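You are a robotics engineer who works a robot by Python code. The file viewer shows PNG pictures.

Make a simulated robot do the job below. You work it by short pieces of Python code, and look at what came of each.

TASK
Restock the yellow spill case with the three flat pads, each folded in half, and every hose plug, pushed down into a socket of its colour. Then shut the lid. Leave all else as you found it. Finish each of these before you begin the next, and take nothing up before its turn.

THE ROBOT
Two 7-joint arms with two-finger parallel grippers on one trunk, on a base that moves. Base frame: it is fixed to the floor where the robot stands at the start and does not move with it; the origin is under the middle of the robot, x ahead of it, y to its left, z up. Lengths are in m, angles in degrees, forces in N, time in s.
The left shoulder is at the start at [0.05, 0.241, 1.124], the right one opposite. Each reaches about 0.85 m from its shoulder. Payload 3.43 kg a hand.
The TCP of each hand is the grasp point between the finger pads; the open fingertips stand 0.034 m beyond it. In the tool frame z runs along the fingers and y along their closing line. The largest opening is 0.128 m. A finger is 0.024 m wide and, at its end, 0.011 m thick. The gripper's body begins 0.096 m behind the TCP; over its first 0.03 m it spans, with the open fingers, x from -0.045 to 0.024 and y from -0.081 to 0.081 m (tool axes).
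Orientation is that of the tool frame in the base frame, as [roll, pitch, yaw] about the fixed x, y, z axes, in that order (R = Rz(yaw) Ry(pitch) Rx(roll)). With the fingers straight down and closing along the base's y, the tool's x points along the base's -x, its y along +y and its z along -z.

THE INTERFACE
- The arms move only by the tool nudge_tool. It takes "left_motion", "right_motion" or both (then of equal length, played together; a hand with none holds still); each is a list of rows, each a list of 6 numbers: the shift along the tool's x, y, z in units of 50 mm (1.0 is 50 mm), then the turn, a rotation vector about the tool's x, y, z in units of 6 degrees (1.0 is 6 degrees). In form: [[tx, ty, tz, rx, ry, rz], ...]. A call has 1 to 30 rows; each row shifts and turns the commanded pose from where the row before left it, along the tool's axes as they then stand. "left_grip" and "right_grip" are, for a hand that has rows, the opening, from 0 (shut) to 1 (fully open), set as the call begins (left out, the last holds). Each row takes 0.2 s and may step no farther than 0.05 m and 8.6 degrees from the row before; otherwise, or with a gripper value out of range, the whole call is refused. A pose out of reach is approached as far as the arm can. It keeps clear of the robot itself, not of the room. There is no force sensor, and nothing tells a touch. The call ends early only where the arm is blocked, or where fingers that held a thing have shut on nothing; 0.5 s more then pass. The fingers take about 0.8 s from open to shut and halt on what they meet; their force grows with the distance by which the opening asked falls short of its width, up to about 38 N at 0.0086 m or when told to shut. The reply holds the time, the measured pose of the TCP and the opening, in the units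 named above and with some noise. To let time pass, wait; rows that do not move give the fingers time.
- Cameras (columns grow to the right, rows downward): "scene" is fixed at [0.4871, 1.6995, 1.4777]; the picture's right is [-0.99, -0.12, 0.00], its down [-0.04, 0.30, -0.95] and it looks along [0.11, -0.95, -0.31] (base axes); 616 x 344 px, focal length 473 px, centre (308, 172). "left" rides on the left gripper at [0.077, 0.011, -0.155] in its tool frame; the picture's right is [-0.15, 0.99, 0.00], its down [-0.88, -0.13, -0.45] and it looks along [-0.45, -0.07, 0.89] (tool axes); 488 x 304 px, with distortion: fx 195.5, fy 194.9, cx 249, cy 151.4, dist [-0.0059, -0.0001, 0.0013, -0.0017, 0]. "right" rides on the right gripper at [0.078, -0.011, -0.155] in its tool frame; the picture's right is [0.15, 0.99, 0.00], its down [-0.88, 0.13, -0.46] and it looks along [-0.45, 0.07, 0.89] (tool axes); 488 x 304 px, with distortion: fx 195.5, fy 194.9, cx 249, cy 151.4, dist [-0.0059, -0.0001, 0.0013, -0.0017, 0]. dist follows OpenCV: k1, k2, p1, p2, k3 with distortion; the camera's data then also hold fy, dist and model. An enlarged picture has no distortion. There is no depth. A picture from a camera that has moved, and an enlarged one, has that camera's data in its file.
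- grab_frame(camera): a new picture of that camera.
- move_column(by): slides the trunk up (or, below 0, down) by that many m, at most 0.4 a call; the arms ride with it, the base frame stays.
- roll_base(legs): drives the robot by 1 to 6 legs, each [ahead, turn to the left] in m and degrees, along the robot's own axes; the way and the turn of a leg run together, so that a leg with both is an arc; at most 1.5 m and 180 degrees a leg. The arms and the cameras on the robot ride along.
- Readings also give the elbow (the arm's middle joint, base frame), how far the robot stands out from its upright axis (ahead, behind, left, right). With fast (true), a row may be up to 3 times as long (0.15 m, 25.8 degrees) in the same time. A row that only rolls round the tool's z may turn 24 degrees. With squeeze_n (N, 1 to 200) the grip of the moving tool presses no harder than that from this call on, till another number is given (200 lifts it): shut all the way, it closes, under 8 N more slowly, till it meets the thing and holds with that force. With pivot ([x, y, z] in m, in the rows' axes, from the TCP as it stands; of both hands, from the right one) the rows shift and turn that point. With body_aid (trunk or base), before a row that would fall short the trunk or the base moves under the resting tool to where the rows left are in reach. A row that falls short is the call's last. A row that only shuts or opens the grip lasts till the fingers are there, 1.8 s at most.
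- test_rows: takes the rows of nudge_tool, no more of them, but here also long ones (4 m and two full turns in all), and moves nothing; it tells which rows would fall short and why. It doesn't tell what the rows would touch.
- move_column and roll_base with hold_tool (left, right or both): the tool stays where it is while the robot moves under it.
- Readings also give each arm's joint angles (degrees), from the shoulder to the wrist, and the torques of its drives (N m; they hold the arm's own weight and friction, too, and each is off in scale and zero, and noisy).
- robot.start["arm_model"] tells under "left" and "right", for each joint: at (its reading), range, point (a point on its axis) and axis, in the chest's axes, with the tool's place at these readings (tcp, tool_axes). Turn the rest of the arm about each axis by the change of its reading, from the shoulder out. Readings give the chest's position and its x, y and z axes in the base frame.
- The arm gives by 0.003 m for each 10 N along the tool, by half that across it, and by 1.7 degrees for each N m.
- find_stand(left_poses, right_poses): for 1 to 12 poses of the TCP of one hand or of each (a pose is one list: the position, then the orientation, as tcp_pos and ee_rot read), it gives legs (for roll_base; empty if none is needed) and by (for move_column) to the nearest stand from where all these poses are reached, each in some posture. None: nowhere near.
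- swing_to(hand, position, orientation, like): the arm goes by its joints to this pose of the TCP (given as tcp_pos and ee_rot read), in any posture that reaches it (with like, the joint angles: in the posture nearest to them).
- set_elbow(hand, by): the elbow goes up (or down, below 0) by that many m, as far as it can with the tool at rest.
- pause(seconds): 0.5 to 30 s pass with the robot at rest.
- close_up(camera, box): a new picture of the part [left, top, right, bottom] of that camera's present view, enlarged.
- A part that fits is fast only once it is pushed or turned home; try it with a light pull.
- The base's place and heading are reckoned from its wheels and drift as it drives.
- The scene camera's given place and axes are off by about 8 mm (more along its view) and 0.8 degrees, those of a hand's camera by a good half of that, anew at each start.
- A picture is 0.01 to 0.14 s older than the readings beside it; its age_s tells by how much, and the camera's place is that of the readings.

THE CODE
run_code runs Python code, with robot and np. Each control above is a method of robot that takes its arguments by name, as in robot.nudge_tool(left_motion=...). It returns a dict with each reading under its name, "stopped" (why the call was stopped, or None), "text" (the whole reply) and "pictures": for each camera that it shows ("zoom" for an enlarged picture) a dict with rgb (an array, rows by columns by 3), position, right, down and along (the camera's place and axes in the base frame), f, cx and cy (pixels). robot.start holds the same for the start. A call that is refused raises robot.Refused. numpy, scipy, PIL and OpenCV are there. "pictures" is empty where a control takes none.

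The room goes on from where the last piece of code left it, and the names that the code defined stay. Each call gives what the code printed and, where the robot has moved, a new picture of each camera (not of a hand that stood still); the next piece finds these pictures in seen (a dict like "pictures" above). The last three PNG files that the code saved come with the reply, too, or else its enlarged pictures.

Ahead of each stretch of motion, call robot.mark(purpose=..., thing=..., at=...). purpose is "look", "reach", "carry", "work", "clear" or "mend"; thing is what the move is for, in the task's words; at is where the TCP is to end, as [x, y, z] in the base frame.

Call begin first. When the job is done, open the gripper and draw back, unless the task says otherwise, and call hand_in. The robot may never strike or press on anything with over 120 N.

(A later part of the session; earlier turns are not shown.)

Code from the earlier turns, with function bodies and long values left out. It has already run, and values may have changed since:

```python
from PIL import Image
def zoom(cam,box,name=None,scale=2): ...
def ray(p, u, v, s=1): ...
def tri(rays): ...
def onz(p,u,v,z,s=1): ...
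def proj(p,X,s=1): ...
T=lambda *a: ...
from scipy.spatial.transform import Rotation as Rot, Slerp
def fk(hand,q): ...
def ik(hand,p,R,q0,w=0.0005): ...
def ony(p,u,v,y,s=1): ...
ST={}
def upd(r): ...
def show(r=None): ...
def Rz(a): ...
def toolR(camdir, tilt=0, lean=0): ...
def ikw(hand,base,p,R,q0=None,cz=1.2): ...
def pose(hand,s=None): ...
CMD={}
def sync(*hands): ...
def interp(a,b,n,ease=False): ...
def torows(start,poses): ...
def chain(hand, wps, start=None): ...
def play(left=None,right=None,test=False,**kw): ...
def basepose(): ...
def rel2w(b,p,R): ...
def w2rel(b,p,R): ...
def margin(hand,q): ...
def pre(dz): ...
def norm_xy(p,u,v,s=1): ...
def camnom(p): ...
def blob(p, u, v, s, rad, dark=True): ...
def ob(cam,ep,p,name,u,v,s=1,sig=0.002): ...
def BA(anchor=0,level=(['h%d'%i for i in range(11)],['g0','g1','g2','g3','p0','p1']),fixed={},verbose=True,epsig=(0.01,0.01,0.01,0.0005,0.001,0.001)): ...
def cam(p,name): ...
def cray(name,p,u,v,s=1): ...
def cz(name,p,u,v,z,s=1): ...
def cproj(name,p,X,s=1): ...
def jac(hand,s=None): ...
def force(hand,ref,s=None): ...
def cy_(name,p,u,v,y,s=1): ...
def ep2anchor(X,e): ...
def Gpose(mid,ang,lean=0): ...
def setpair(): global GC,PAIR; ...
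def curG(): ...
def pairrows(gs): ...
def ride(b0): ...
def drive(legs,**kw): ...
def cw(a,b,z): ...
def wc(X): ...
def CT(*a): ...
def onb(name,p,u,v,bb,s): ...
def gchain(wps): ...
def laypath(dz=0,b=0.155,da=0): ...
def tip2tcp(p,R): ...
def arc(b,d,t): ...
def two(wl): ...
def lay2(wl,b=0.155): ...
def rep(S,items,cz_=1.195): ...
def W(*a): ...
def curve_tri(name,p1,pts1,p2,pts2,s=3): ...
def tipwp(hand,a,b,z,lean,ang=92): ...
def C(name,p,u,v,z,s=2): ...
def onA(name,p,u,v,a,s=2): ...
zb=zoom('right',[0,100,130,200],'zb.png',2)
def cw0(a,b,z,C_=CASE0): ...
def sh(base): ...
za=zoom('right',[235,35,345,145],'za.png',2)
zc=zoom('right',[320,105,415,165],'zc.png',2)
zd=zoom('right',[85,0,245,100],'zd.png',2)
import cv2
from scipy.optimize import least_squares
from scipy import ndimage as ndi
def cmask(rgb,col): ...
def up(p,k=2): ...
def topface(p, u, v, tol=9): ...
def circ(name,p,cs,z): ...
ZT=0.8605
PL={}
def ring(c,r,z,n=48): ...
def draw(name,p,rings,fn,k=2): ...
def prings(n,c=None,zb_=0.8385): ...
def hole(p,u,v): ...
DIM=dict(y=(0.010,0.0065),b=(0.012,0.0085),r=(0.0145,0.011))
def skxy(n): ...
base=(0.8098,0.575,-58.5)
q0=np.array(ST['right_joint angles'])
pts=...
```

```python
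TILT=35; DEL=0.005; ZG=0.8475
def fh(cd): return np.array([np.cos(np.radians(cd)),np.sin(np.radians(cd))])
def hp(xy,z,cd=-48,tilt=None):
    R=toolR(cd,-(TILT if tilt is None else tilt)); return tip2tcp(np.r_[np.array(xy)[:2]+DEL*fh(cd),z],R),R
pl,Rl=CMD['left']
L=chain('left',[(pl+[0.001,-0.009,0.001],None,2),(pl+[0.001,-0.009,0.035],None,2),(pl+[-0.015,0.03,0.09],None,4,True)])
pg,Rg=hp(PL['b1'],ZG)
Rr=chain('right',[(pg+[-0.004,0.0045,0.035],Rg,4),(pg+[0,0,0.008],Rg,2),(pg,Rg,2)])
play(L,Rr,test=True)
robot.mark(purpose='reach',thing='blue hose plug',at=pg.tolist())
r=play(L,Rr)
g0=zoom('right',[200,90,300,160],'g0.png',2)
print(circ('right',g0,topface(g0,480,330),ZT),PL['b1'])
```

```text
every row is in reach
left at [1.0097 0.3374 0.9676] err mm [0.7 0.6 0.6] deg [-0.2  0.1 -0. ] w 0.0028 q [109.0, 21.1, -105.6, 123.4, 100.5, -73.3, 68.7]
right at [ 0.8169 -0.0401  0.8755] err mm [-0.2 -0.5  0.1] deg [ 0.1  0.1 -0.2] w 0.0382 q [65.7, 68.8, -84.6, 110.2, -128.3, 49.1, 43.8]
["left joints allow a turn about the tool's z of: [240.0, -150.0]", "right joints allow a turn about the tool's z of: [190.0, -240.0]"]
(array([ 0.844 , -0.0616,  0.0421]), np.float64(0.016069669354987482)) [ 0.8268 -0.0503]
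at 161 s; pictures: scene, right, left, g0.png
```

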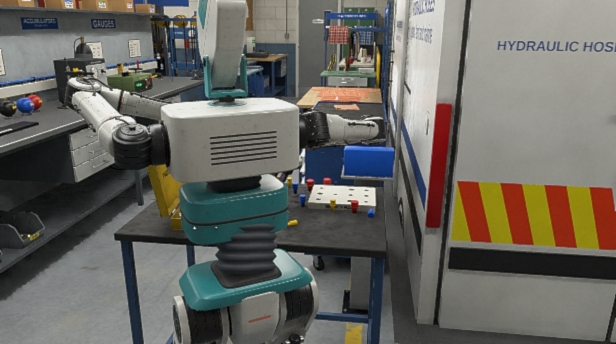

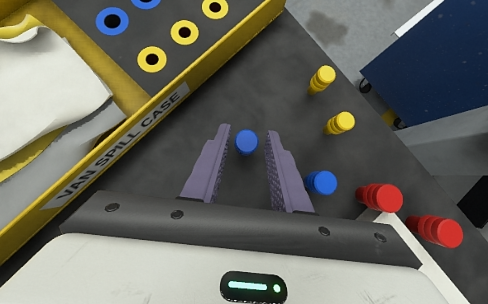

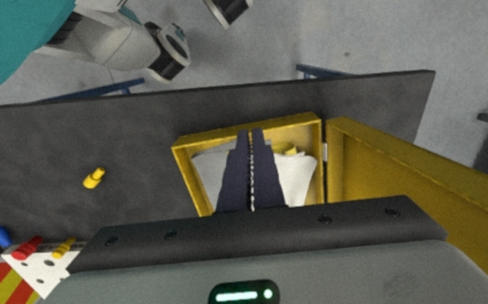

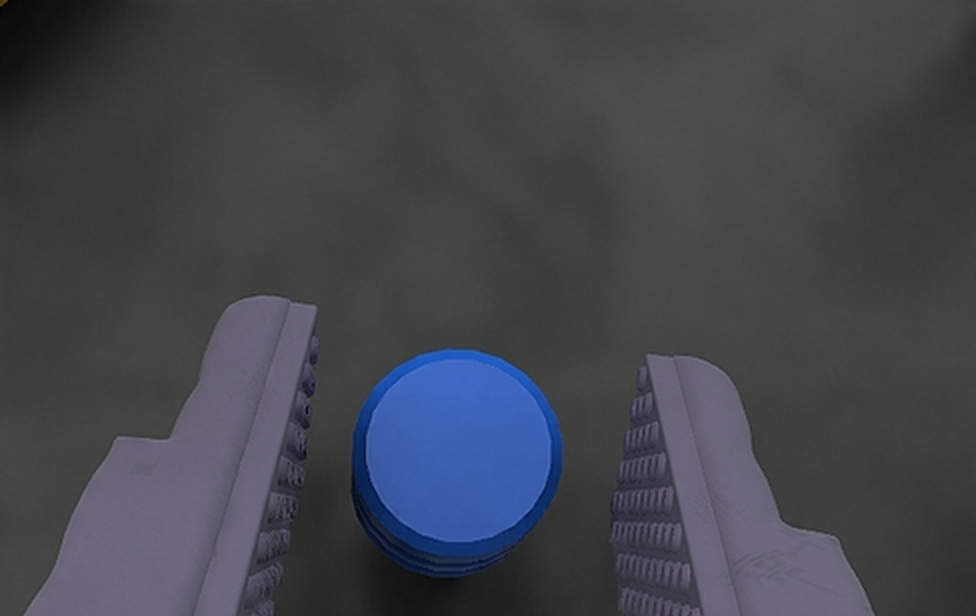

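```python
def cprojN(name,p,X,s=1):
    O,M=cam(p,name); Y=(np.asarray(X)-O)@M; x,y=Y[:,0]/Y[:,2],Y[:,1]/Y[:,2]
    if 'dist' in p:
        k1,k2,p1,p2,k3=p['dist']; r2=x*x+y*y; k=1+k1*r2+k2*r2*r2
        x,y=x*k+2*p1*x*y+p2*(r2+2*x*x), y*k+p1*(r2+2*y*y)+2*p2*x*y
    return np.c_[(x*p['f']+p['cx'])*s-.5,(y*p.get('fy',p['f'])+p['cy'])*s-.5]
def fitc(p,c,r,z,name='right',search=0.004,E=None,sign=0):
    # circle of radius r in the level plane z (or in frame E=(origin,ex,ey)) near c, by edge strength then sub-pixel edges
    im=cv2.GaussianBlur(p['rgb'].astype(np.float32),(0,0),0.7); t=np.linspace(0,2*np.pi,72,endpoint=False); U=np.c_[np.cos(t),np.sin(t)]
    def samp(xy):
        X=np.c_[xy,np.full(len(xy),z)] if E is None else E[0]+xy[:,:1]*E[1]+xy[:,1:]*E[2]
        uv=cprojN(name,p,X); ok=(uv[:,0]>1)&(uv[:,1]>1)&(uv[:,0]<im.shape[1]-2)&(uv[:,1]<im.shape[0]-2)
        v=np.stack([ndi.map_coordinates(im[...,i],[uv[:,1],uv[:,0]],order=1,mode='nearest') for i in range(3)],1); return v,ok
    best=None; g=np.arange(-search,search+1e-9,0.0004)
    G=np.array([(a,b) for a in g for b in g])+np.array(c)[:2]
    vi,ok=samp((G[:,None]+U[None]*(r-0.0004)).reshape(-1,2)); vo,_=samp((G[:,None]+U[None]*(r+0.0004)).reshape(-1,2))
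    d=(vi-vo).sum(1); d=np.abs(vi-vo).sum(1) if sign==0 else np.clip(sign*d,0,None)
    sc=(np.sqrt(d)*ok).reshape(len(G),-1).sum(1); x=np.r_[G[sc.argmax()],r]
    for it in range(2):
        rr=x[2]+np.linspace(-0.0008,0.0008,33); v,ok=samp((x[:2]+U[:,None]*rr[None,:,None]).reshape(-1,2)); v=v.reshape(72,33,3); ok=ok.reshape(72,33).all(1)
        gr=np.gradient(v,axis=1); gr=np.abs(gr).sum(2) if sign==0 else np.clip(-sign*gr.sum(2),0,None)
        w=np.clip(gr-0.6*gr.max(1,keepdims=True),0,None)+1e-9; re=(w*rr).sum(1)/w.sum(1); st=gr.max(1); k=ok&(st>0.3*np.percentile(st[ok],70))
        P=x[:2]+U[k]*re[k,None]; s=least_squares(lambda y:np.hypot(*(P-y[:2]).T)-y[2],x,loss='cauchy',f_scale=0.00008); x=s.x
    return x,int((np.abs(s.fun)<0.00015).sum())
RTOP=dict(y=0.0083,b=0.0103,r=0.0128)
print('open',fitc(g0,PL['b1'],RTOP['b'],ZT))
def still(hand='right',n=1): return [CMD[hand]]*n
r=play(right=still(),right_grip=0.0)
g1=zoom('right',[200,90,300,160],'g1.png',2)
print('shut',fitc(g1,PL['b1'],RTOP['b'],ZT))
s1=zoom('right',[90,0,250,85],'s1.png',2)
for n in ('Y0','Y1','Y2','B0'):
    print(n,skxy(n).round(4),[fitc(s1,skxy(n),dict(Y=.0069,B=.0088)[n[0]],z)[0].round(4) for z in (0.848,0.852)])
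```

```text
open (array([ 0.8266, -0.0499,  0.0107]), 64)
right at [ 0.8169 -0.04    0.8763] err mm [-0.2 -0.4  0.9] deg [ 0.1  0.1 -0.2] w 0.0224 q [65.8, 68.8, -84.6, 110.3, -128.3, 49.2, 43.8]
["right joints allow a turn about the tool's z of: [190.0, -240.0]"]
shut (array([ 0.8256, -0.0513,  0.0107]), 60)
Y0 [ 0.9623 -0.0324] [array([ 0.9634, -0.0328,  0.0069]), array([ 0.9604, -0.0324,  0.0068])]
Y1 [ 0.9665 -0.0797] [array([ 0.9678, -0.0806,  0.0069]), array([ 0.9647, -0.0793,  0.0068])]
Y2 [ 0.9708 -0.127 ] [array([ 0.9722, -0.1284,  0.0069]), array([ 0.969 , -0.1262,  0.0068])]
B0 [ 1.0241 -0.0267] [array([ 1.0259, -0.027 ,  0.0088]), array([ 1.0217, -0.0268,  0.0086])]
at 161 s; pictures: scene, right, g1.png, s1.png
```

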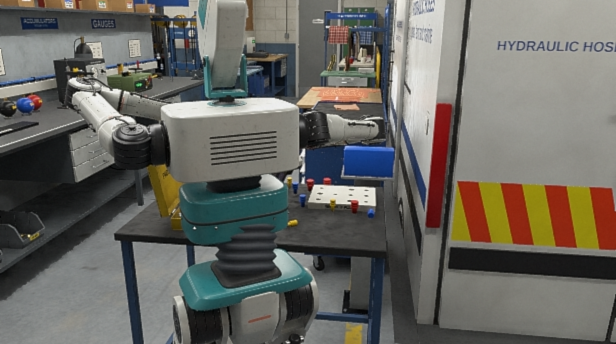

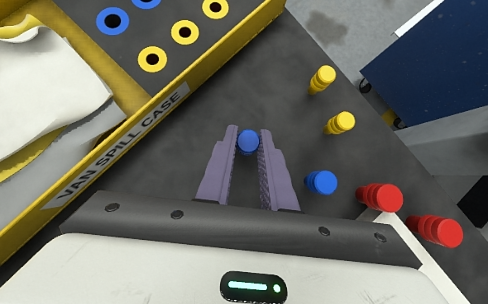

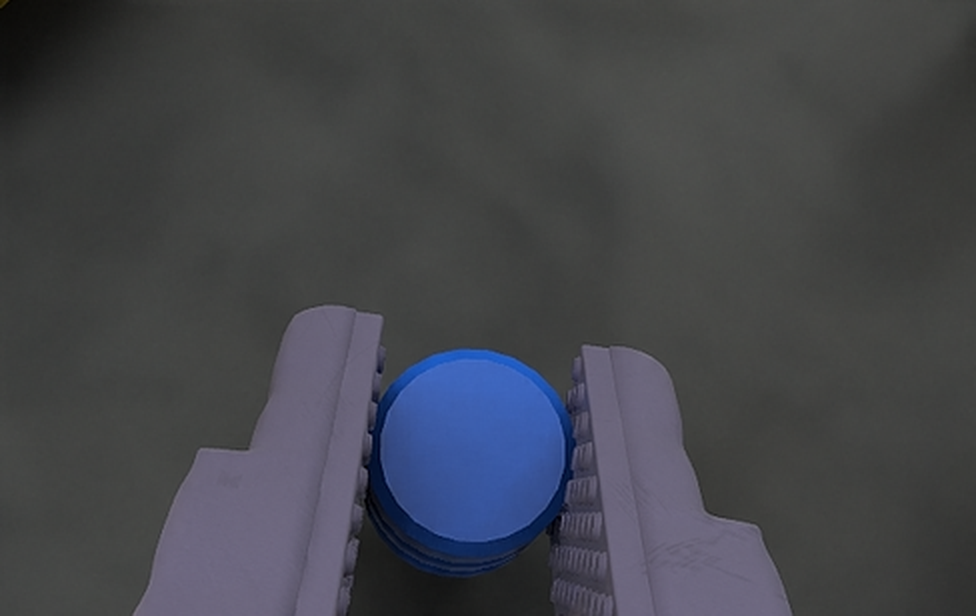

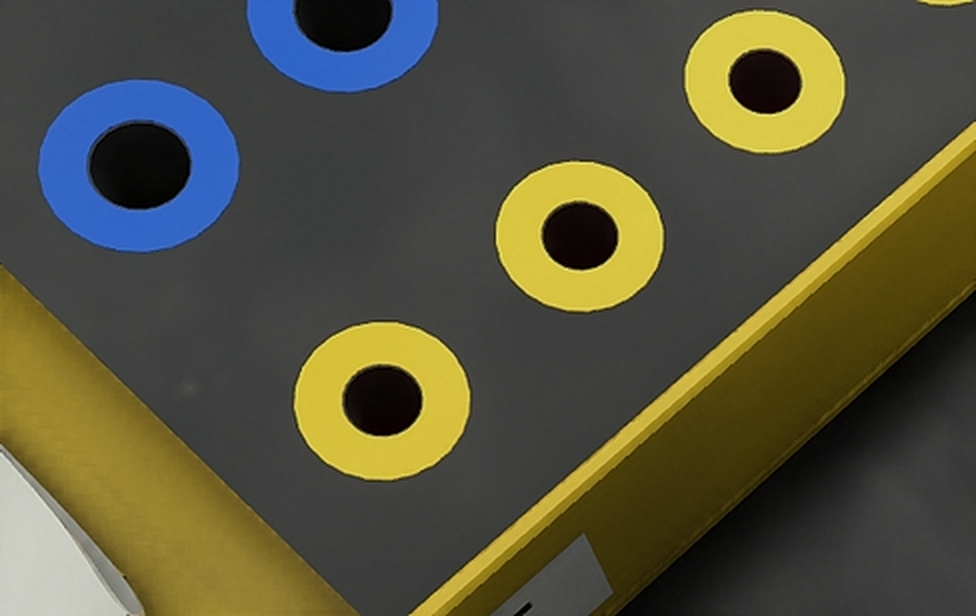

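```python
from scipy.interpolate import PchipInterpolator
from scipy.spatial.transform import Slerp
def smooth(hand,pts,Rend=None,vmax=0.042,ease=(True,True),rot=(0.0,1.0),n=None,start=None):
    # flowing path through pts, slower at the ends; the turn is spread over the share rot of the way
    a=start or CMD[hand]; P=np.array([a[0]]+[np.array(p,float) for p in pts]); s=np.r_[0,np.cumsum(np.linalg.norm(np.diff(P,axis=0),axis=1))]
    f=PchipInterpolator(s,P); ss=np.linspace(0,s[-1],400); Q=f(ss); l=np.r_[0,np.cumsum(np.linalg.norm(np.diff(Q,axis=0),axis=1))]
    Rend=a[1] if Rend is None else Rend; rv=Rot.from_matrix(a[1].T@Rend).as_rotvec()
    for N in range(n or 3,31):
        w=np.ones(N)
        if ease[0]: w[0]*=0.35; w[1]*=0.7
        if ease[1]: w[-1]*=0.25; w[-2]*=0.55; w[-3]*=0.85
        u=np.cumsum(w)/w.sum(); fr=np.clip((u-rot[0])/(rot[1]-rot[0]),0,1)
        if np.diff(np.r_[0,u]).max()*l[-1]<=vmax and np.diff(np.r_[0,fr]).max()*np.degrees(np.linalg.norm(rv))<=8.4: break
    return [(f(np.interp(x*l[-1],l,ss)),a[1]@Rot.from_rotvec(rv*y).as_matrix()) for x,y in zip(u,fr)]
ZF=0.8495; ZTAB=0.8187
OFF=np.array([0.8256,-0.0513])-PL['b1']
ZPRE=ZG+(ZF-ZTAB)+0.006
tg=skxy('B3'); pp,_=hp(tg-OFF,ZPRE); p0=CMD['right'][0]
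def carry(p0,pp,ztop=0.945):
    d=pp-p0; d[2]=0; u=d/np.linalg.norm(d)
    return [p0+[0,0,0.025]+u*0.002,np.r_[(p0+u*0.05)[:2],ztop],np.r_[(pp-u*0.05)[:2],ztop+0.002],pp+[0,0,0.014]-u*0.003,pp]
Rr=smooth('right',carry(p0,pp)); print(len(Rr),np.array([x[0] for x in Rr]).round(3))
play(right=Rr,test=True)
robot.mark(purpose='carry',thing='blue hose plug',at=pp.tolist())
r=play(right=Rr)
i0=zoom('right',[200,90,300,170],'i0.png',2)
i1=zoom('right',[140,60,360,200],'i1.png',2)
```

```text
10 [[ 0.818 -0.04   0.889]
 [ 0.824 -0.044  0.915]
 [ 0.85  -0.058  0.941]
 [ 0.884 -0.076  0.946]
 [ 0.918 -0.096  0.947]
 [ 0.952 -0.115  0.947]
 [ 0.987 -0.134  0.947]
 [ 1.015 -0.149  0.937]
 [ 1.027 -0.156  0.922]
 [ 1.028 -0.157  0.912]]
every row is in reach
right at [ 1.0282 -0.1572  0.9123] err mm [-0.2 -0.3  0.1] deg [-0.1  0.1 -0.1] w 0.0224 q [76.9, 23.5, -80.5, 52.6, -115.2, 53.2, 23.0]
["right joints allow a turn about the tool's z of: [160.0, -200.0]"]
at 164 s; pictures: scene, right, i0.png, i1.png
```

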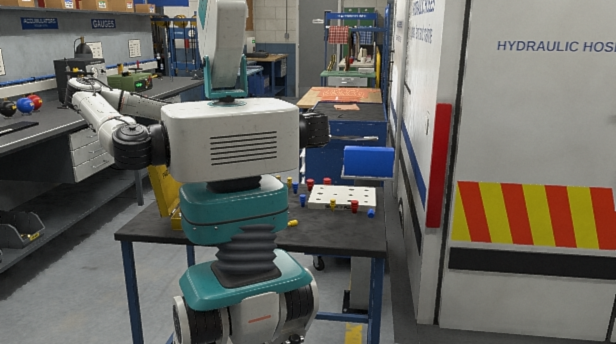

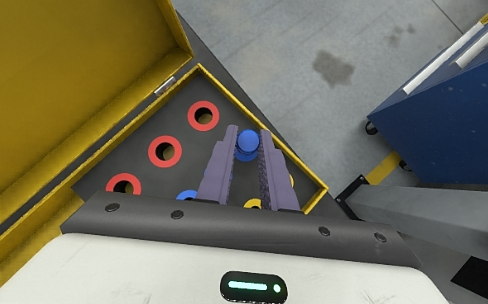

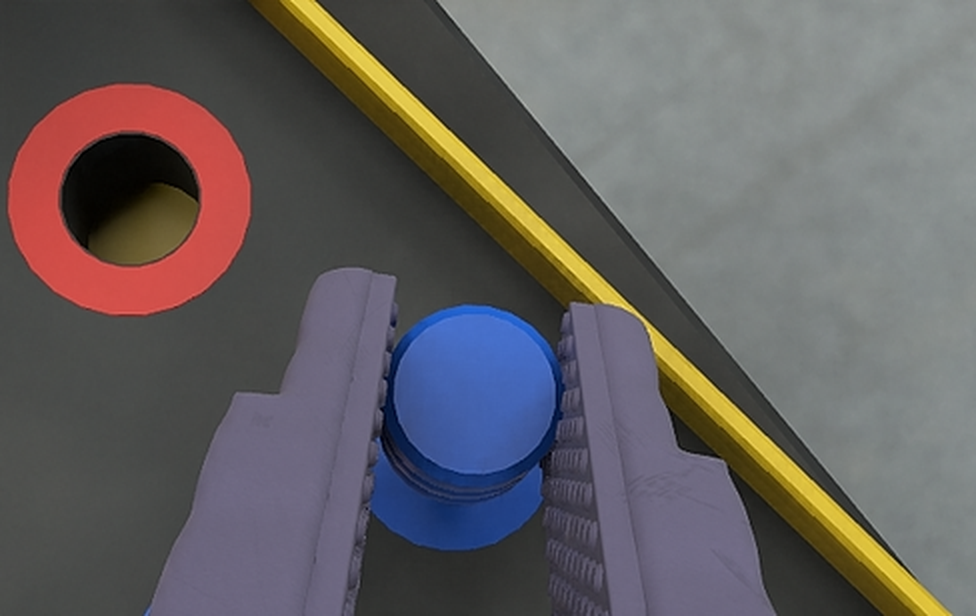

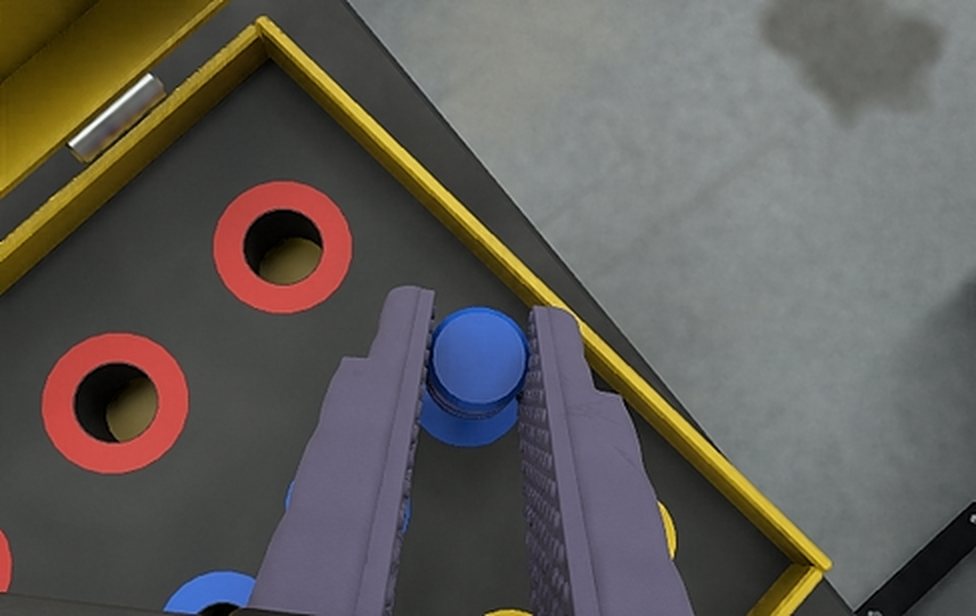

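```python
print('outer',fitc(s1,skxy('B0'),0.017,ZF),fitc(s1,skxy('Y0'),0.015,ZF))
zt=ZT+ZPRE-ZG
pt=fitc(i0,tg,0.0107,zt,search=0.003); print('plug',pt, 'target',tg)
for n in ('R2','R1'):
    o=fitc(i1,skxy(n),0.0197,ZF); h=fitc(i1,skxy(n),0.0113,ZF); print(n,skxy(n).round(4),o,h,((o[0][:2]-skxy(n))*1000).round(1))
o=fitc(i0,skxy('R2'),0.0197,ZF); print('R2 in i0',o)
def arcfit(p,pts,r,z,c0):
    P=np.array([cz('right',p,u,v,z,2)[:2] for u,v in pts]); s=least_squares(lambda y:np.hypot(*(P-y).T)-r,c0); return s.x,s.fun*1000
m=cmask(up(i0),'b'); pts=[]
for u in range(385,535,8):
    col=m[490:575,u]; k=np.where(col>0.25)[0]
    if len(k): pts.append((u,490+k.max()+0.5))
print(arcfit(i0,pts,0.0173,ZF,tg))
draw('right',i0,[ring(tg,0.0173,ZF),ring(pt[0],0.0107,zt),ring(pt[0],0.012,zt-0.022),ring(skxy('R2'),0.0197,ZF)],'o1.png')
```

```text
outer (array([ 1.0244, -0.0269,  0.0171]), 72) (array([ 0.9622, -0.0327,  0.0151]), 71)
plug (array([ 1.037 , -0.1683,  0.0107]), 57) target [ 1.0369 -0.1686]
R2 [ 1.1021 -0.1545] (array([ 1.102 , -0.1549,  0.0195]), 67) (array([ 1.1017, -0.1548,  0.0113]), 67) [-0.1 -0.4]
R1 [ 1.0964 -0.0915] (array([ 1.0962, -0.0917,  0.0195]), 69) (array([ 1.0959, -0.0918,  0.0113]), 59) [-0.2 -0.3]
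R2 in i0 (array([ 1.102 , -0.1548,  0.0195]), 72)
(array([ 1.037 , -0.1688]), array([-0.0149, -0.0249, -0.0261, -0.0412,  0.0632, -0.0257, -0.013 ,
        0.1012, -0.0071, -0.0196, -0.0962,  0.0844,  0.046 , -0.0421,
        0.129 , -0.0261, -0.045 , -0.052 , -0.0187]))
at 164 s; pictures: o1.png
```

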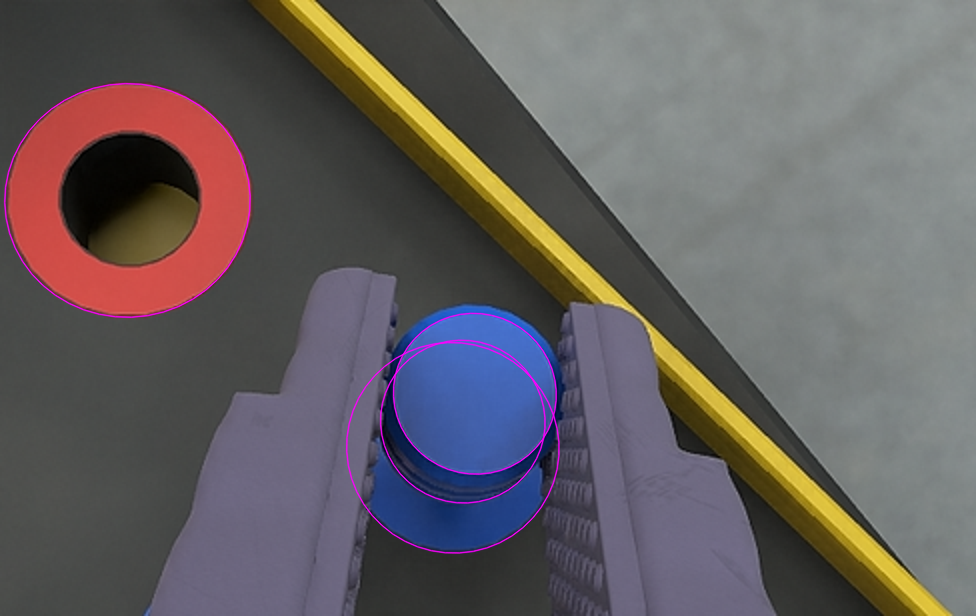

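```python
REF=dict(ST)
pp=CMD['right'][0]+[-0.0002,-0.0005,0]
Rr=chain('right',[(pp+[0,0,-0.004],None,1),(pp+[0,0,-0.0125],None,3)])
robot.mark(purpose='work',thing='blue hose plug',at=(pp+[0,0,-0.026]).tolist())
r=play(right=Rr); print(force('right',REF).round(1))
```

```text
right at [ 1.0285 -0.1576  0.9   ] err mm [ 0.3 -0.2  0.3] deg [-0.1  0.1 -0. ] w 0.0224 q [75.8, 23.0, -80.7, 51.5, -115.5, 51.8, 22.7]
["right joints allow a turn about the tool's z of: [160.0, -190.0]"]
[-1.7  1.1  0.9]
at 165 s; pictures: scene, right
```

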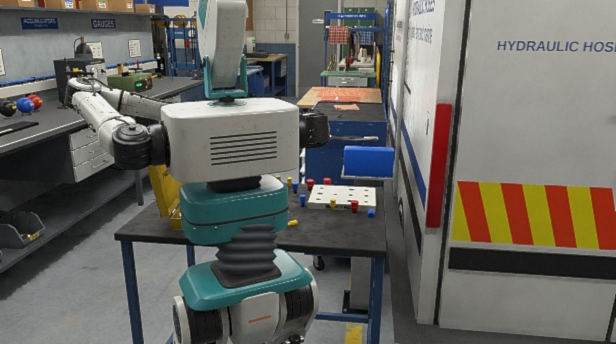

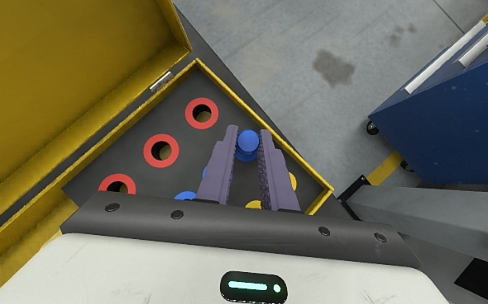

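```python
ZHOME=pp[2]-0.026; print('home tcp z',ZHOME)
f3=np.r_[fh(-48),0]
Rr=chain('right',[(pp+[0,0,-0.026],None,3),(pp+[0,0,-0.030]+f3*0.0008,None,2)])
r=play(right=Rr); print(force('right',REF).round(1), 'above home mm',(pose('right')[0][2]-ZHOME)*1000)
i0=zoom('right',[200,90,300,170],'i0.png',2)
```

```text
home tcp z 0.886151169505826
right at [ 1.0284 -0.1577  0.8856] err mm [-0.3  0.3  3.4] deg [-0.1 -0.  -0.1] w 0.0224 q [74.5, 22.3, -80.8, 49.9, -115.8, 50.0, 22.2]
["right joints allow a turn about the tool's z of: [160.0, -190.0]"]
[-3.6  2.9  6.1] above home mm -0.5511695058258992
at 166 s; pictures: scene, right, i0.png
```

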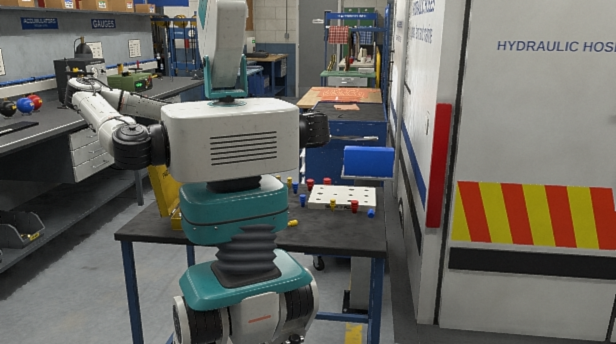

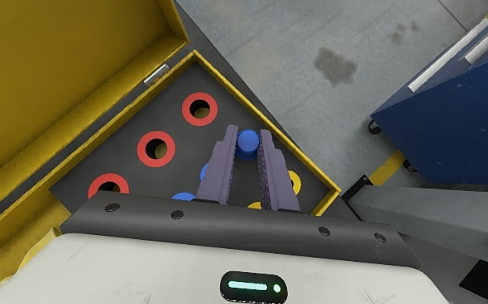

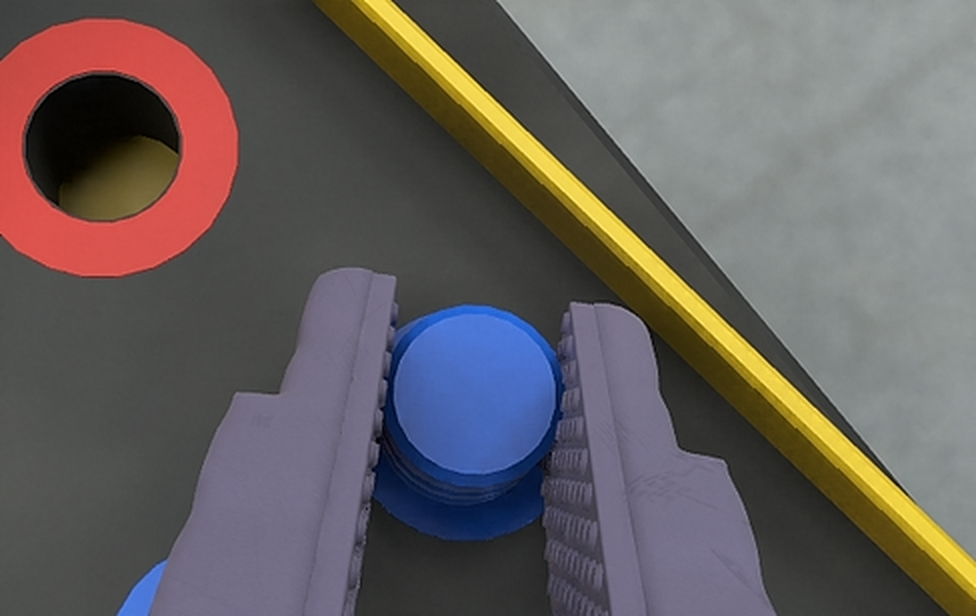

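```python
PRESS=dict(ST)
Rr=chain('right',[(pp+[0,0,-0.0265+0.0028],None,2)])
r=play(right=Rr); print(force('right',REF).round(1), 'above home mm',(pose('right')[0][2]-ZHOME)*1000)
i2=zoom('right',[200,90,300,170],'i2.png',2)
# rise of the hand relative to the foam, from the red ring's place in the two pictures
def camrel(p,pref):
    q=dict(p); 
    for k in ('position','right','down','along'): q[k]=pref[k]
    return q
print(fitc(i0,skxy('R2'),0.0113,ZF),fitc(camrel(i2,i0),skxy('R2'),0.0113,ZF))
```

```text
right at [ 1.0285 -0.1576  0.8882] err mm [ 0.3 -0.2 -0.3] deg [-0.1  0.1 -0.1] w 0.0224 q [74.8, 22.4, -80.8, 50.2, -115.7, 50.6, 22.4]
["right joints allow a turn about the tool's z of: [160.0, -190.0]"]
[ 0.5 -0.4 -0.7] above home mm 2.0488304941740365
(array([ 1.1017, -0.1549,  0.0113]), 63) (array([ 1.101 , -0.1548,  0.0112]), 65)
at 167 s; pictures: scene, i2.png
```

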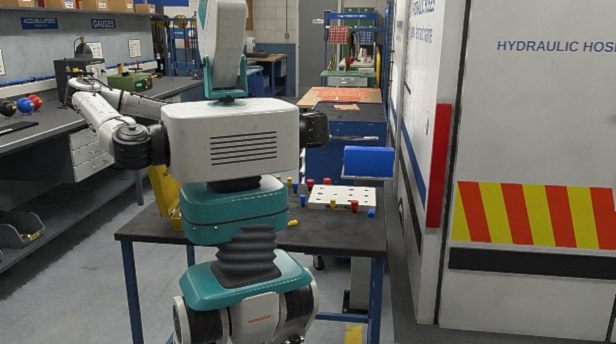

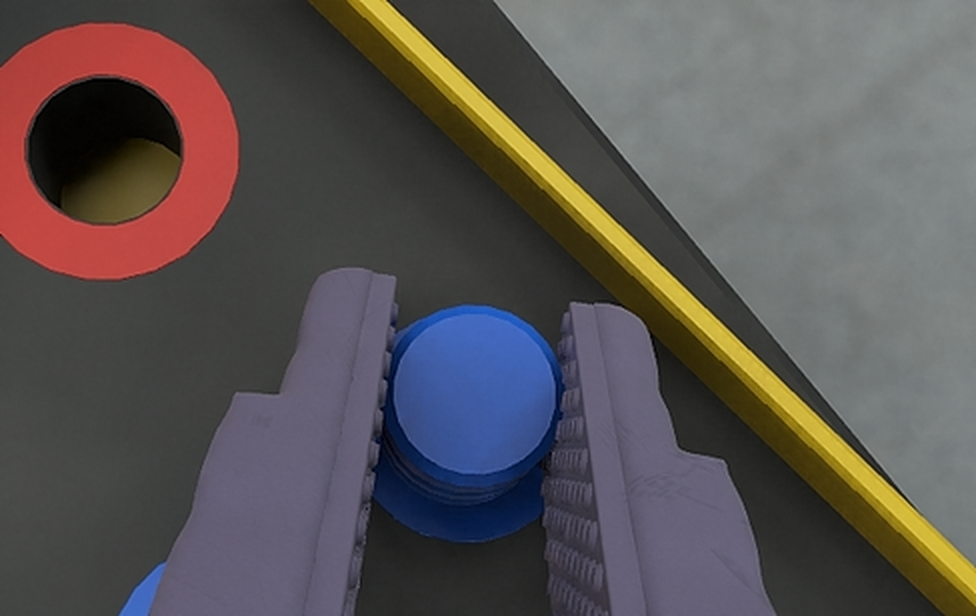

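```python
Rr=chain('right',[(pp+[0,0,-0.0265],None,1),(pp+[0,0,-0.0375]+f3*0.002,None,4)])
r=play(right=Rr); print(force('right',REF).round(1), 'above home mm',(pose('right')[0][2]-ZHOME)*1000)
i3=zoom('right',[200,90,300,170],'i3.png',2)
print(fitc(camrel(i3,i0),skxy('R2'),0.0113,ZF), fitc(camrel(i3,i0),tg,0.0107,0.871),fitc(i0,tg,0.0107,0.871))
```

```text
right at [ 1.0284 -0.1578  0.8855] err mm [-1.1  1.1 10.8] deg [-0.1 -0.1 -0. ] w 0.0224 q [74.3, 21.9, -80.6, 49.0, -115.5, 49.8, 21.5]
["right joints allow a turn about the tool's z of: [160.0, -190.0]"]
[-7.7  7.3 15.5] above home mm -0.6511695058259992
(array([ 1.1016, -0.1548,  0.0113]), 68) (array([ 1.0373, -0.1689,  0.0107]), 58) (array([ 1.0373, -0.1689,  0.0107]), 57)
at 168 s; pictures: scene, i3.png
```

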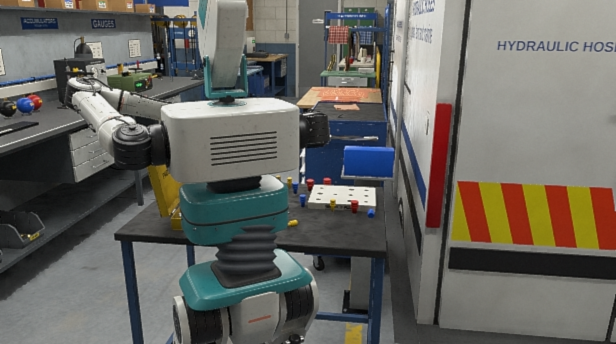

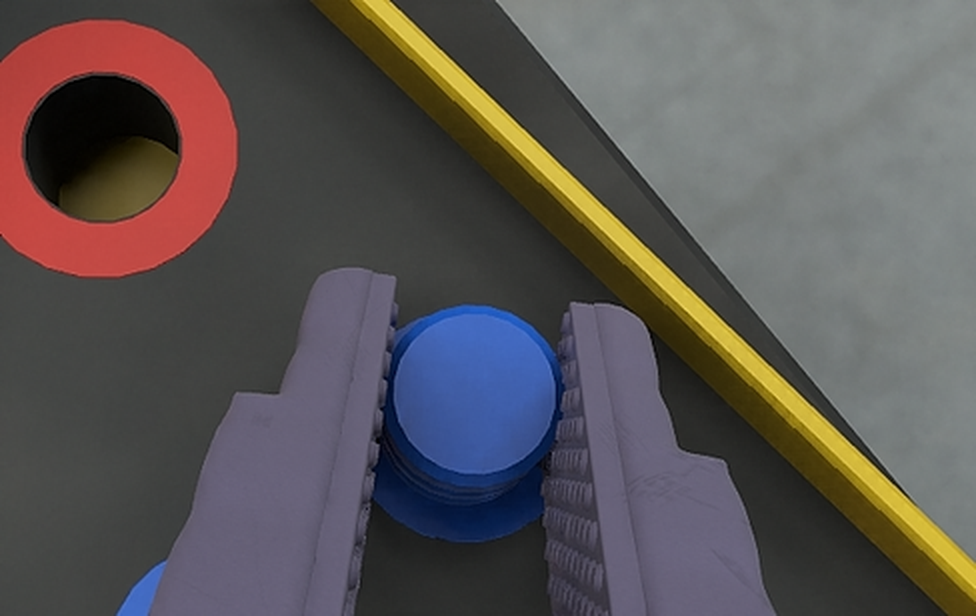

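```python
Rr=chain('right',[(pp+[0,0,-0.0265],None,2),(pp+[0,0,-0.0265+0.0028],None,1)])
r=play(right=Rr); print(force('right',REF).round(1), 'above home mm',(pose('right')[0][2]-ZHOME)*1000)
i4=zoom('right',[200,90,300,170],'i4.png',2)
print(fitc(camrel(i4,i0),skxy('R2'),0.0113,ZF), fitc(camrel(i4,i0),tg,0.0107,0.871))
```

```text
right at [ 1.0284 -0.1577  0.8884] err mm [ 0.2 -0.3 -0.1] deg [-0.   0.2 -0. ] w 0.0224 q [74.8, 22.4, -80.7, 50.3, -115.7, 50.6, 22.3]
["right joints allow a turn about the tool's z of: [160.0, -190.0]"]
[ 1.  -0.6 -0.9] above home mm 2.2488304941740145
(array([ 1.1009, -0.1548,  0.0112]), 67) (array([ 1.0373, -0.1689,  0.0107]), 56)
at 169 s; pictures: scene, i4.png
```

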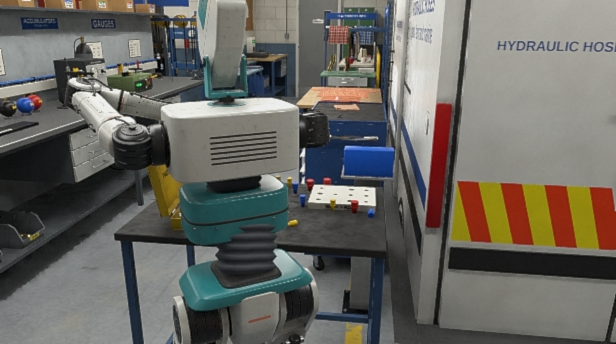

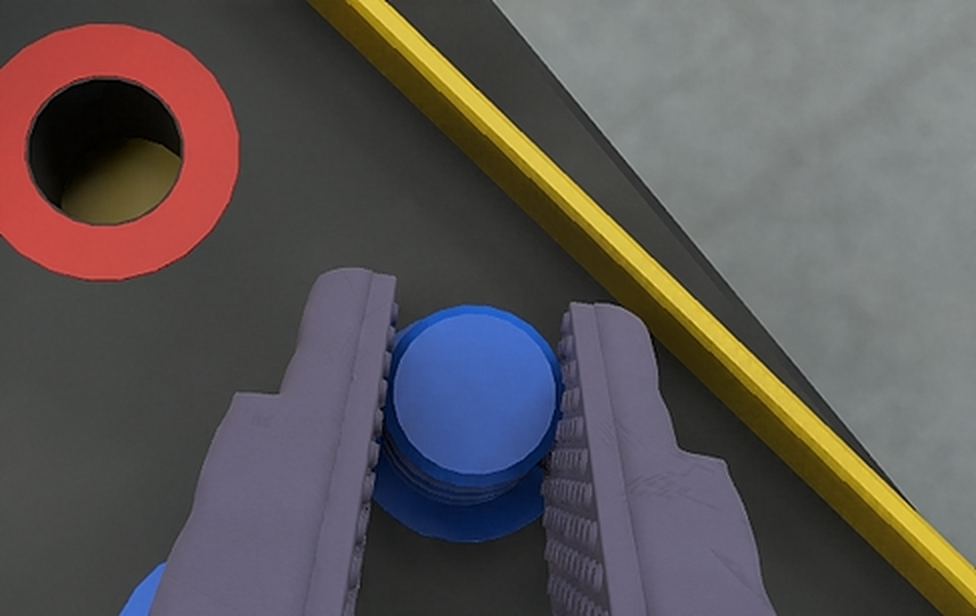

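```python
r=play(right=chain('right',[(pp+[0,0,-0.0275],None,1)]))
i5=zoom('right',[200,90,300,170],None)
robot.mark(purpose='clear',thing='blue hose plug',at=CMD['right'][0].tolist())
r=play(right=still(),right_grip=0.29)
i6=zoom('right',[200,90,300,170],'i6.png',2)
for im in (i5,i6):
    print(fitc(camrel(im,i0),skxy('R2'),0.0113,ZF)[0].round(5), fitc(camrel(im,i0),tg,0.0107,0.871)[0].round(5))
print(fitc(camrel(i6,i0),tg,0.0171,ZF))
```

```text
right at [ 1.0284 -0.1578  0.8857] err mm [ 0.2 -0.4  1. ] deg [-0.1  0.1 -0.1] w 0.0224 q [74.5, 22.3, -80.7, 50.0, -115.8, 50.3, 22.2]
["right joints allow a turn about the tool's z of: [160.0, -190.0]"]
right at [ 1.0288 -0.1569  0.8857] err mm [0.6 0.5 1. ] deg [-0.1  0.1 -0.1] w 0.0373 q [74.5, 22.3, -80.7, 50.1, -115.8, 50.2, 22.3]
["right joints allow a turn about the tool's z of: [160.0, -190.0]"]
[ 1.1016 -0.1548  0.0112] [ 1.0373 -0.1689  0.0107]
[ 1.1013 -0.1558  0.0113] [ 1.037  -0.1698  0.0106]
(array([ 1.0364, -0.1697,  0.017 ]), 59)
at 170 s; pictures: scene, right, i6.png
```

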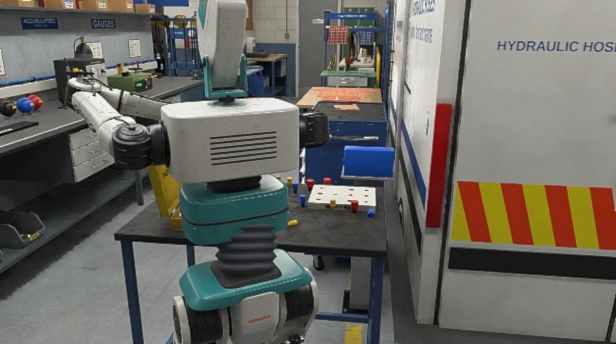

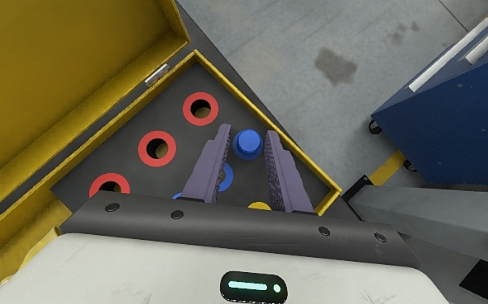

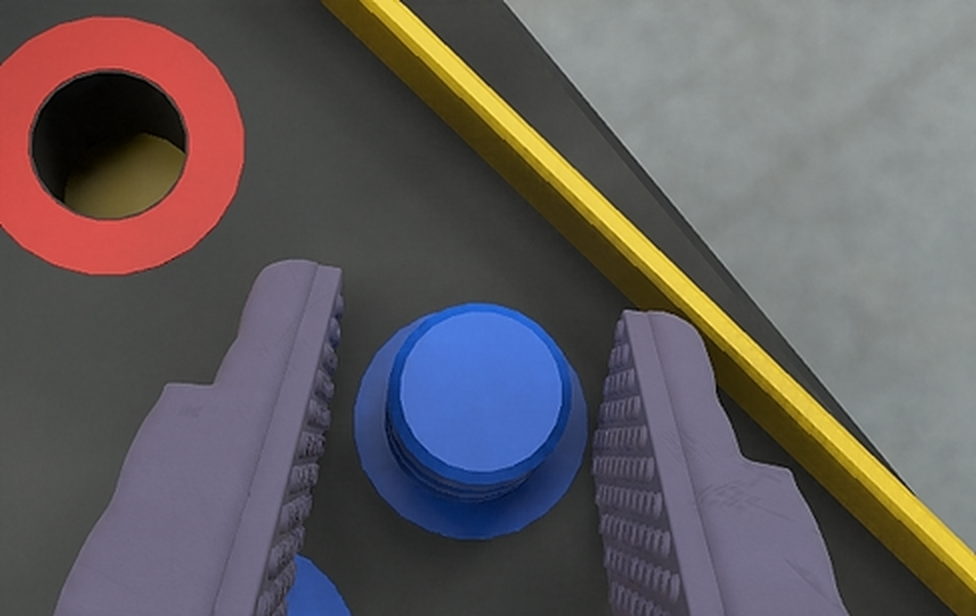

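```python
ZG=0.8505
def cdir(cd): f=fh(cd); return np.array([-f[1],f[0]])   # closing line, to the picture's left
CO=-(OFF@cdir(-48)); print('closing offset',CO)
def reach(n,cd=-48,w=None,ztop=0.935,tilt=None,zg=None,test=False):
    pg,Rg=hp(PL[n]+CO*cdir(cd),ZG if zg is None else zg,cd,tilt); p0=CMD['right'][0]; d=pg-p0; d[2]=0; u=d/np.linalg.norm(d)
    back=-np.r_[fh(cd),0]
    pts=[p0+[0,0,0.026]-CMD['right'][1][:,2]*[1,1,0]*0.006,np.r_[(p0+u*0.05)[:2],ztop],np.r_[(pg-u*0.05)[:2],ztop-0.008],pg+[0,0,0.024]+back*0.003,pg]
    Rr=smooth('right',pts,Rg,rot=(0.1,0.85)); 
    r=robot.test_rows(right_motion=torows(CMD['right'],Rr))
    if test or 'every row is in reach' not in r['text']: print(r['text']); return None
    robot.mark(purpose='reach',thing={'b':'blue','y':'yellow','r':'red'}[n[0]]+' hose plug',at=pg.tolist())
    return play(right=Rr,right_grip=w or (2*DIM[n[0]][0]+0.013)/0.128)
RTOP=dict(y=0.0087,b=0.0107,r=0.0132)
def look(n):
    g=zoom('right',[200,90,300,170],'g.png',2); c,k=fitc(g,PL[n],RTOP[n[0]],ZT); print(n,c.round(4),k,'vs expected mm',((c[:2]-PL[n])*1000).round(1)); return c,k
reach('b2'); c,k=look('b2')
```

```text
closing offset 0.0015180199824982035
right at [ 0.734  -0.0724  0.8787] err mm [-0.4 -0.1  0.3] deg [-0.1  0.1 -0. ] w 0.0374 q [63.3, 79.7, -82.7, 106.2, -115.6, 40.4, 26.3]
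["right joints allow a turn about the tool's z of: [150.0, -200.0]"]
b2 [ 0.743  -0.0837  0.0107] 57 vs expected mm [0.  0.4]
at 173 s; pictures: scene, right, g.png
```

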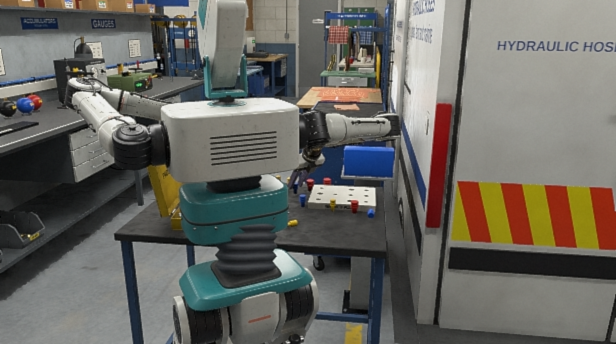

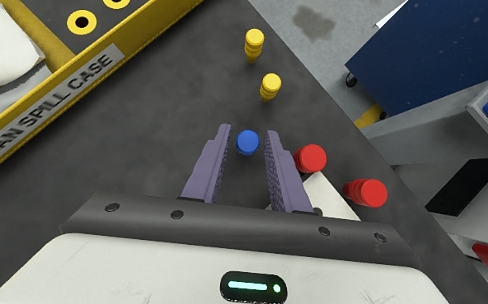

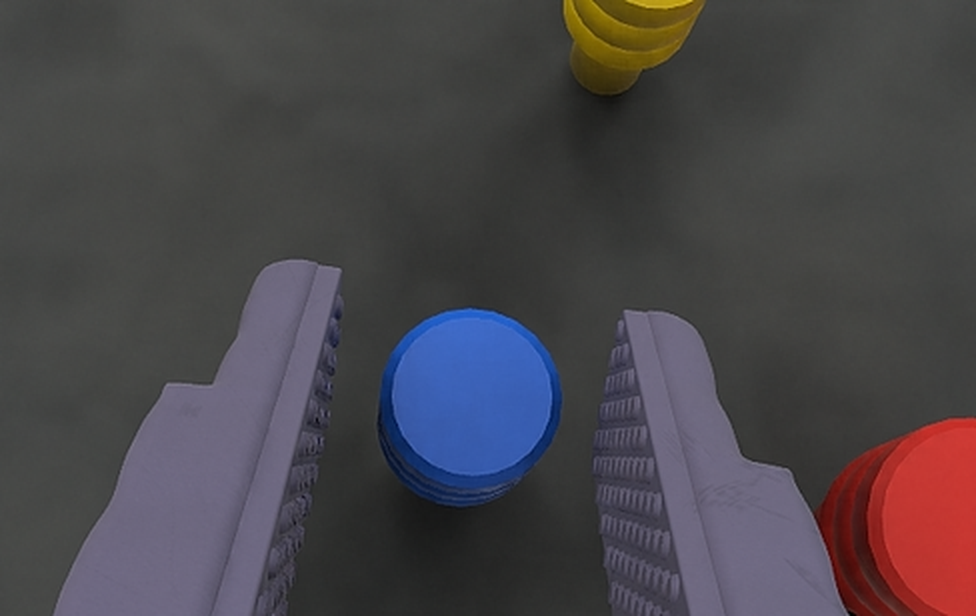

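```python
def shot(X,half=0.035,name=None):
    # enlarged picture round a point
    full=robot.grab_frame(camera='right')['pictures']['right']; uv=cproj('right',full,X); O,M=cam(full,'right'); h=max(half/((np.array(X)-O)@M[:,2])*195,26)
    box=[int(np.clip(uv[0]-h*1.5,0,470)),int(np.clip(uv[1]-h,0,290)),int(np.clip(uv[0]+h*1.5,18,488)),int(np.clip(uv[1]+h,14,304))]
    return zoom('right',box,name,2)
def remeasure(*ns,search=0.004):
    for n in ns:
        g=shot(np.r_[PL[n],ZT],0.025); c,k=fitc(g,PL[n],RTOP[n[0]],ZT,search=search); print(n,c.round(4),k,((c[:2]-PL[n])*1000).round(1))
        if k>35: PL[n]=c[:2]
remeasure('y1','y2','r1','r2')
HOLD={}
def grab(n,cd=-48):
    robot.mark(purpose='reach',thing={'b':'blue','y':'yellow','r':'red'}[n[0]]+' hose plug',at=CMD['right'][0].tolist())
    play(right=still(),right_grip=0.0); c,k=look(n); p,R=CMD['right']
    HOLD.update(n=n,off=R.T@(np.r_[c[:2],ZT]-p),up=R.T@np.array([0,0,1.]),tilt=np.degrees(np.arccos(-R[2,2])))
def bring(sk,cd=-48,gap=0.006,ztop=0.947):
    n=HOLD['n']; R=toolR(cd,-HOLD['tilt']); top=np.r_[skxy(sk)+SKOFF,ZF+gap+ZT-ZTAB]; pp=top-R@HOLD['off']; HOLD.update(sk=sk,gap=gap,top=top,cd=cd)
    Rr=smooth('right',carry(CMD['right'][0],pp,ztop),R,rot=(0.1,0.85))
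    r=robot.test_rows(right_motion=torows(CMD['right'],Rr))
    if 'every row is in reach' not in r['text']: print(r['text']); return None
    robot.mark(purpose='carry',thing={'b':'blue','y':'yellow','r':'red'}[n[0]]+' hose plug',at=pp.tolist())
    return play(right=Rr)
SKOFF=np.array([0,-0.0002])
RR=dict(Y=0.0151,B=0.0171,R=0.0195)
def align():
    n,sk,top=HOLD['n'],HOLD['sk'],HOLD['top']; g=zoom('right',[200,90,300,170],None)
    c,k=fitc(g,top[:2],RTOP[n[0]],top[2],search=0.003)
    # the ring's visible arc behind the plug, radius fixed
    im=cv2.GaussianBlur(g['rgb'].astype(np.float32),(0,0),0.7); t=np.radians(HOLD['cd']+180+np.linspace(-38,38,39)); U=np.c_[np.cos(t),np.sin(t)]; x=top[:2].copy(); r0=RR[sk[0]]
    for w in (0.002,0.0008):
        rr=r0+np.linspace(-w,w,41); X=(x+U[:,None]*rr[None,:,None]).reshape(-1,2); uv=cprojN('right',g,np.c_[X,np.full(len(X),ZF)])
        v=np.stack([ndi.map_coordinates(im[...,i],[uv[:,1],uv[:,0]],order=1) for i in range(3)],1).reshape(39,41,3)
        ch={'B':v[...,2]-v[...,0],'Y':v[...,0]-v[...,2],'R':v[...,0]-v[...,1]}[sk[0]]; gr=np.clip(-np.gradient(ch,axis=1),0,None); ww=np.clip(gr-0.6*gr.max(1,keepdims=True),0,None)+1e-9
        P=x+U*((ww*rr).sum(1)/ww.sum(1))[:,None]; s=least_squares(lambda y:np.hypot(*(P-y).T)-r0,x,loss='cauchy',f_scale=0.0001); x=s.x
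    draw('right',g,[ring(x,r0,ZF),ring(c,c[2],top[2])],'al.png')
    HOLD['corr']=x-c[:2]; HOLD['sock']=x
    print('plug',c.round(4),k,'socket',x.round(4),int((np.abs(s.fun)<0.00015).sum()),'vs grid',((x-skxy(sk))*1000).round(1),'corr mm',(HOLD['corr']*1000).round(2))
grab('b2'); bring('B2'); align()
v3=shot(np.r_[skxy('B3'),0.86],0.025,'v3.png')
```

```text
y1 [ 0.8283 -0.1676  0.0088] 49 [ 1.3 -0.7]
y2 [ 0.7763 -0.1471  0.009 ] 43 [ 0.9 -0.6]
r1 [ 0.6857 -0.1254  0.0136] 48 [-0.5 -0.4]
r2 [ 0.6156 -0.1503  0.0134] 32 [-1.  -0.5]
right at [ 0.734  -0.0725  0.8788] err mm [-0.4 -0.2  0.4] deg [-0.1  0.1 -0. ] w 0.0224 q [63.3, 79.7, -82.7, 106.2, -115.7, 40.5, 26.3]
["right joints allow a turn about the tool's z of: [150.0, -200.0]"]
b2 [ 0.743  -0.0844  0.0107] 55 vs expected mm [ 0.  -0.3]
right at [ 1.0239 -0.1095  0.9157] err mm [-0.1 -0.   0.5] deg [-0.1  0.1 -0.1] w 0.0224 q [76.3, 29.6, -82.3, 70.0, -121.3, 57.0, 36.0]
["right joints allow a turn about the tool's z of: [160.0, -210.0]"]
plug [ 1.0332 -0.1212  0.0107] 60 socket [ 1.0323 -0.1214] 39 vs grid [-0.4 -0.1] corr mm [-0.91 -0.2 ]
at 176 s; pictures: scene, right, g.png, al.png, v3.png
```

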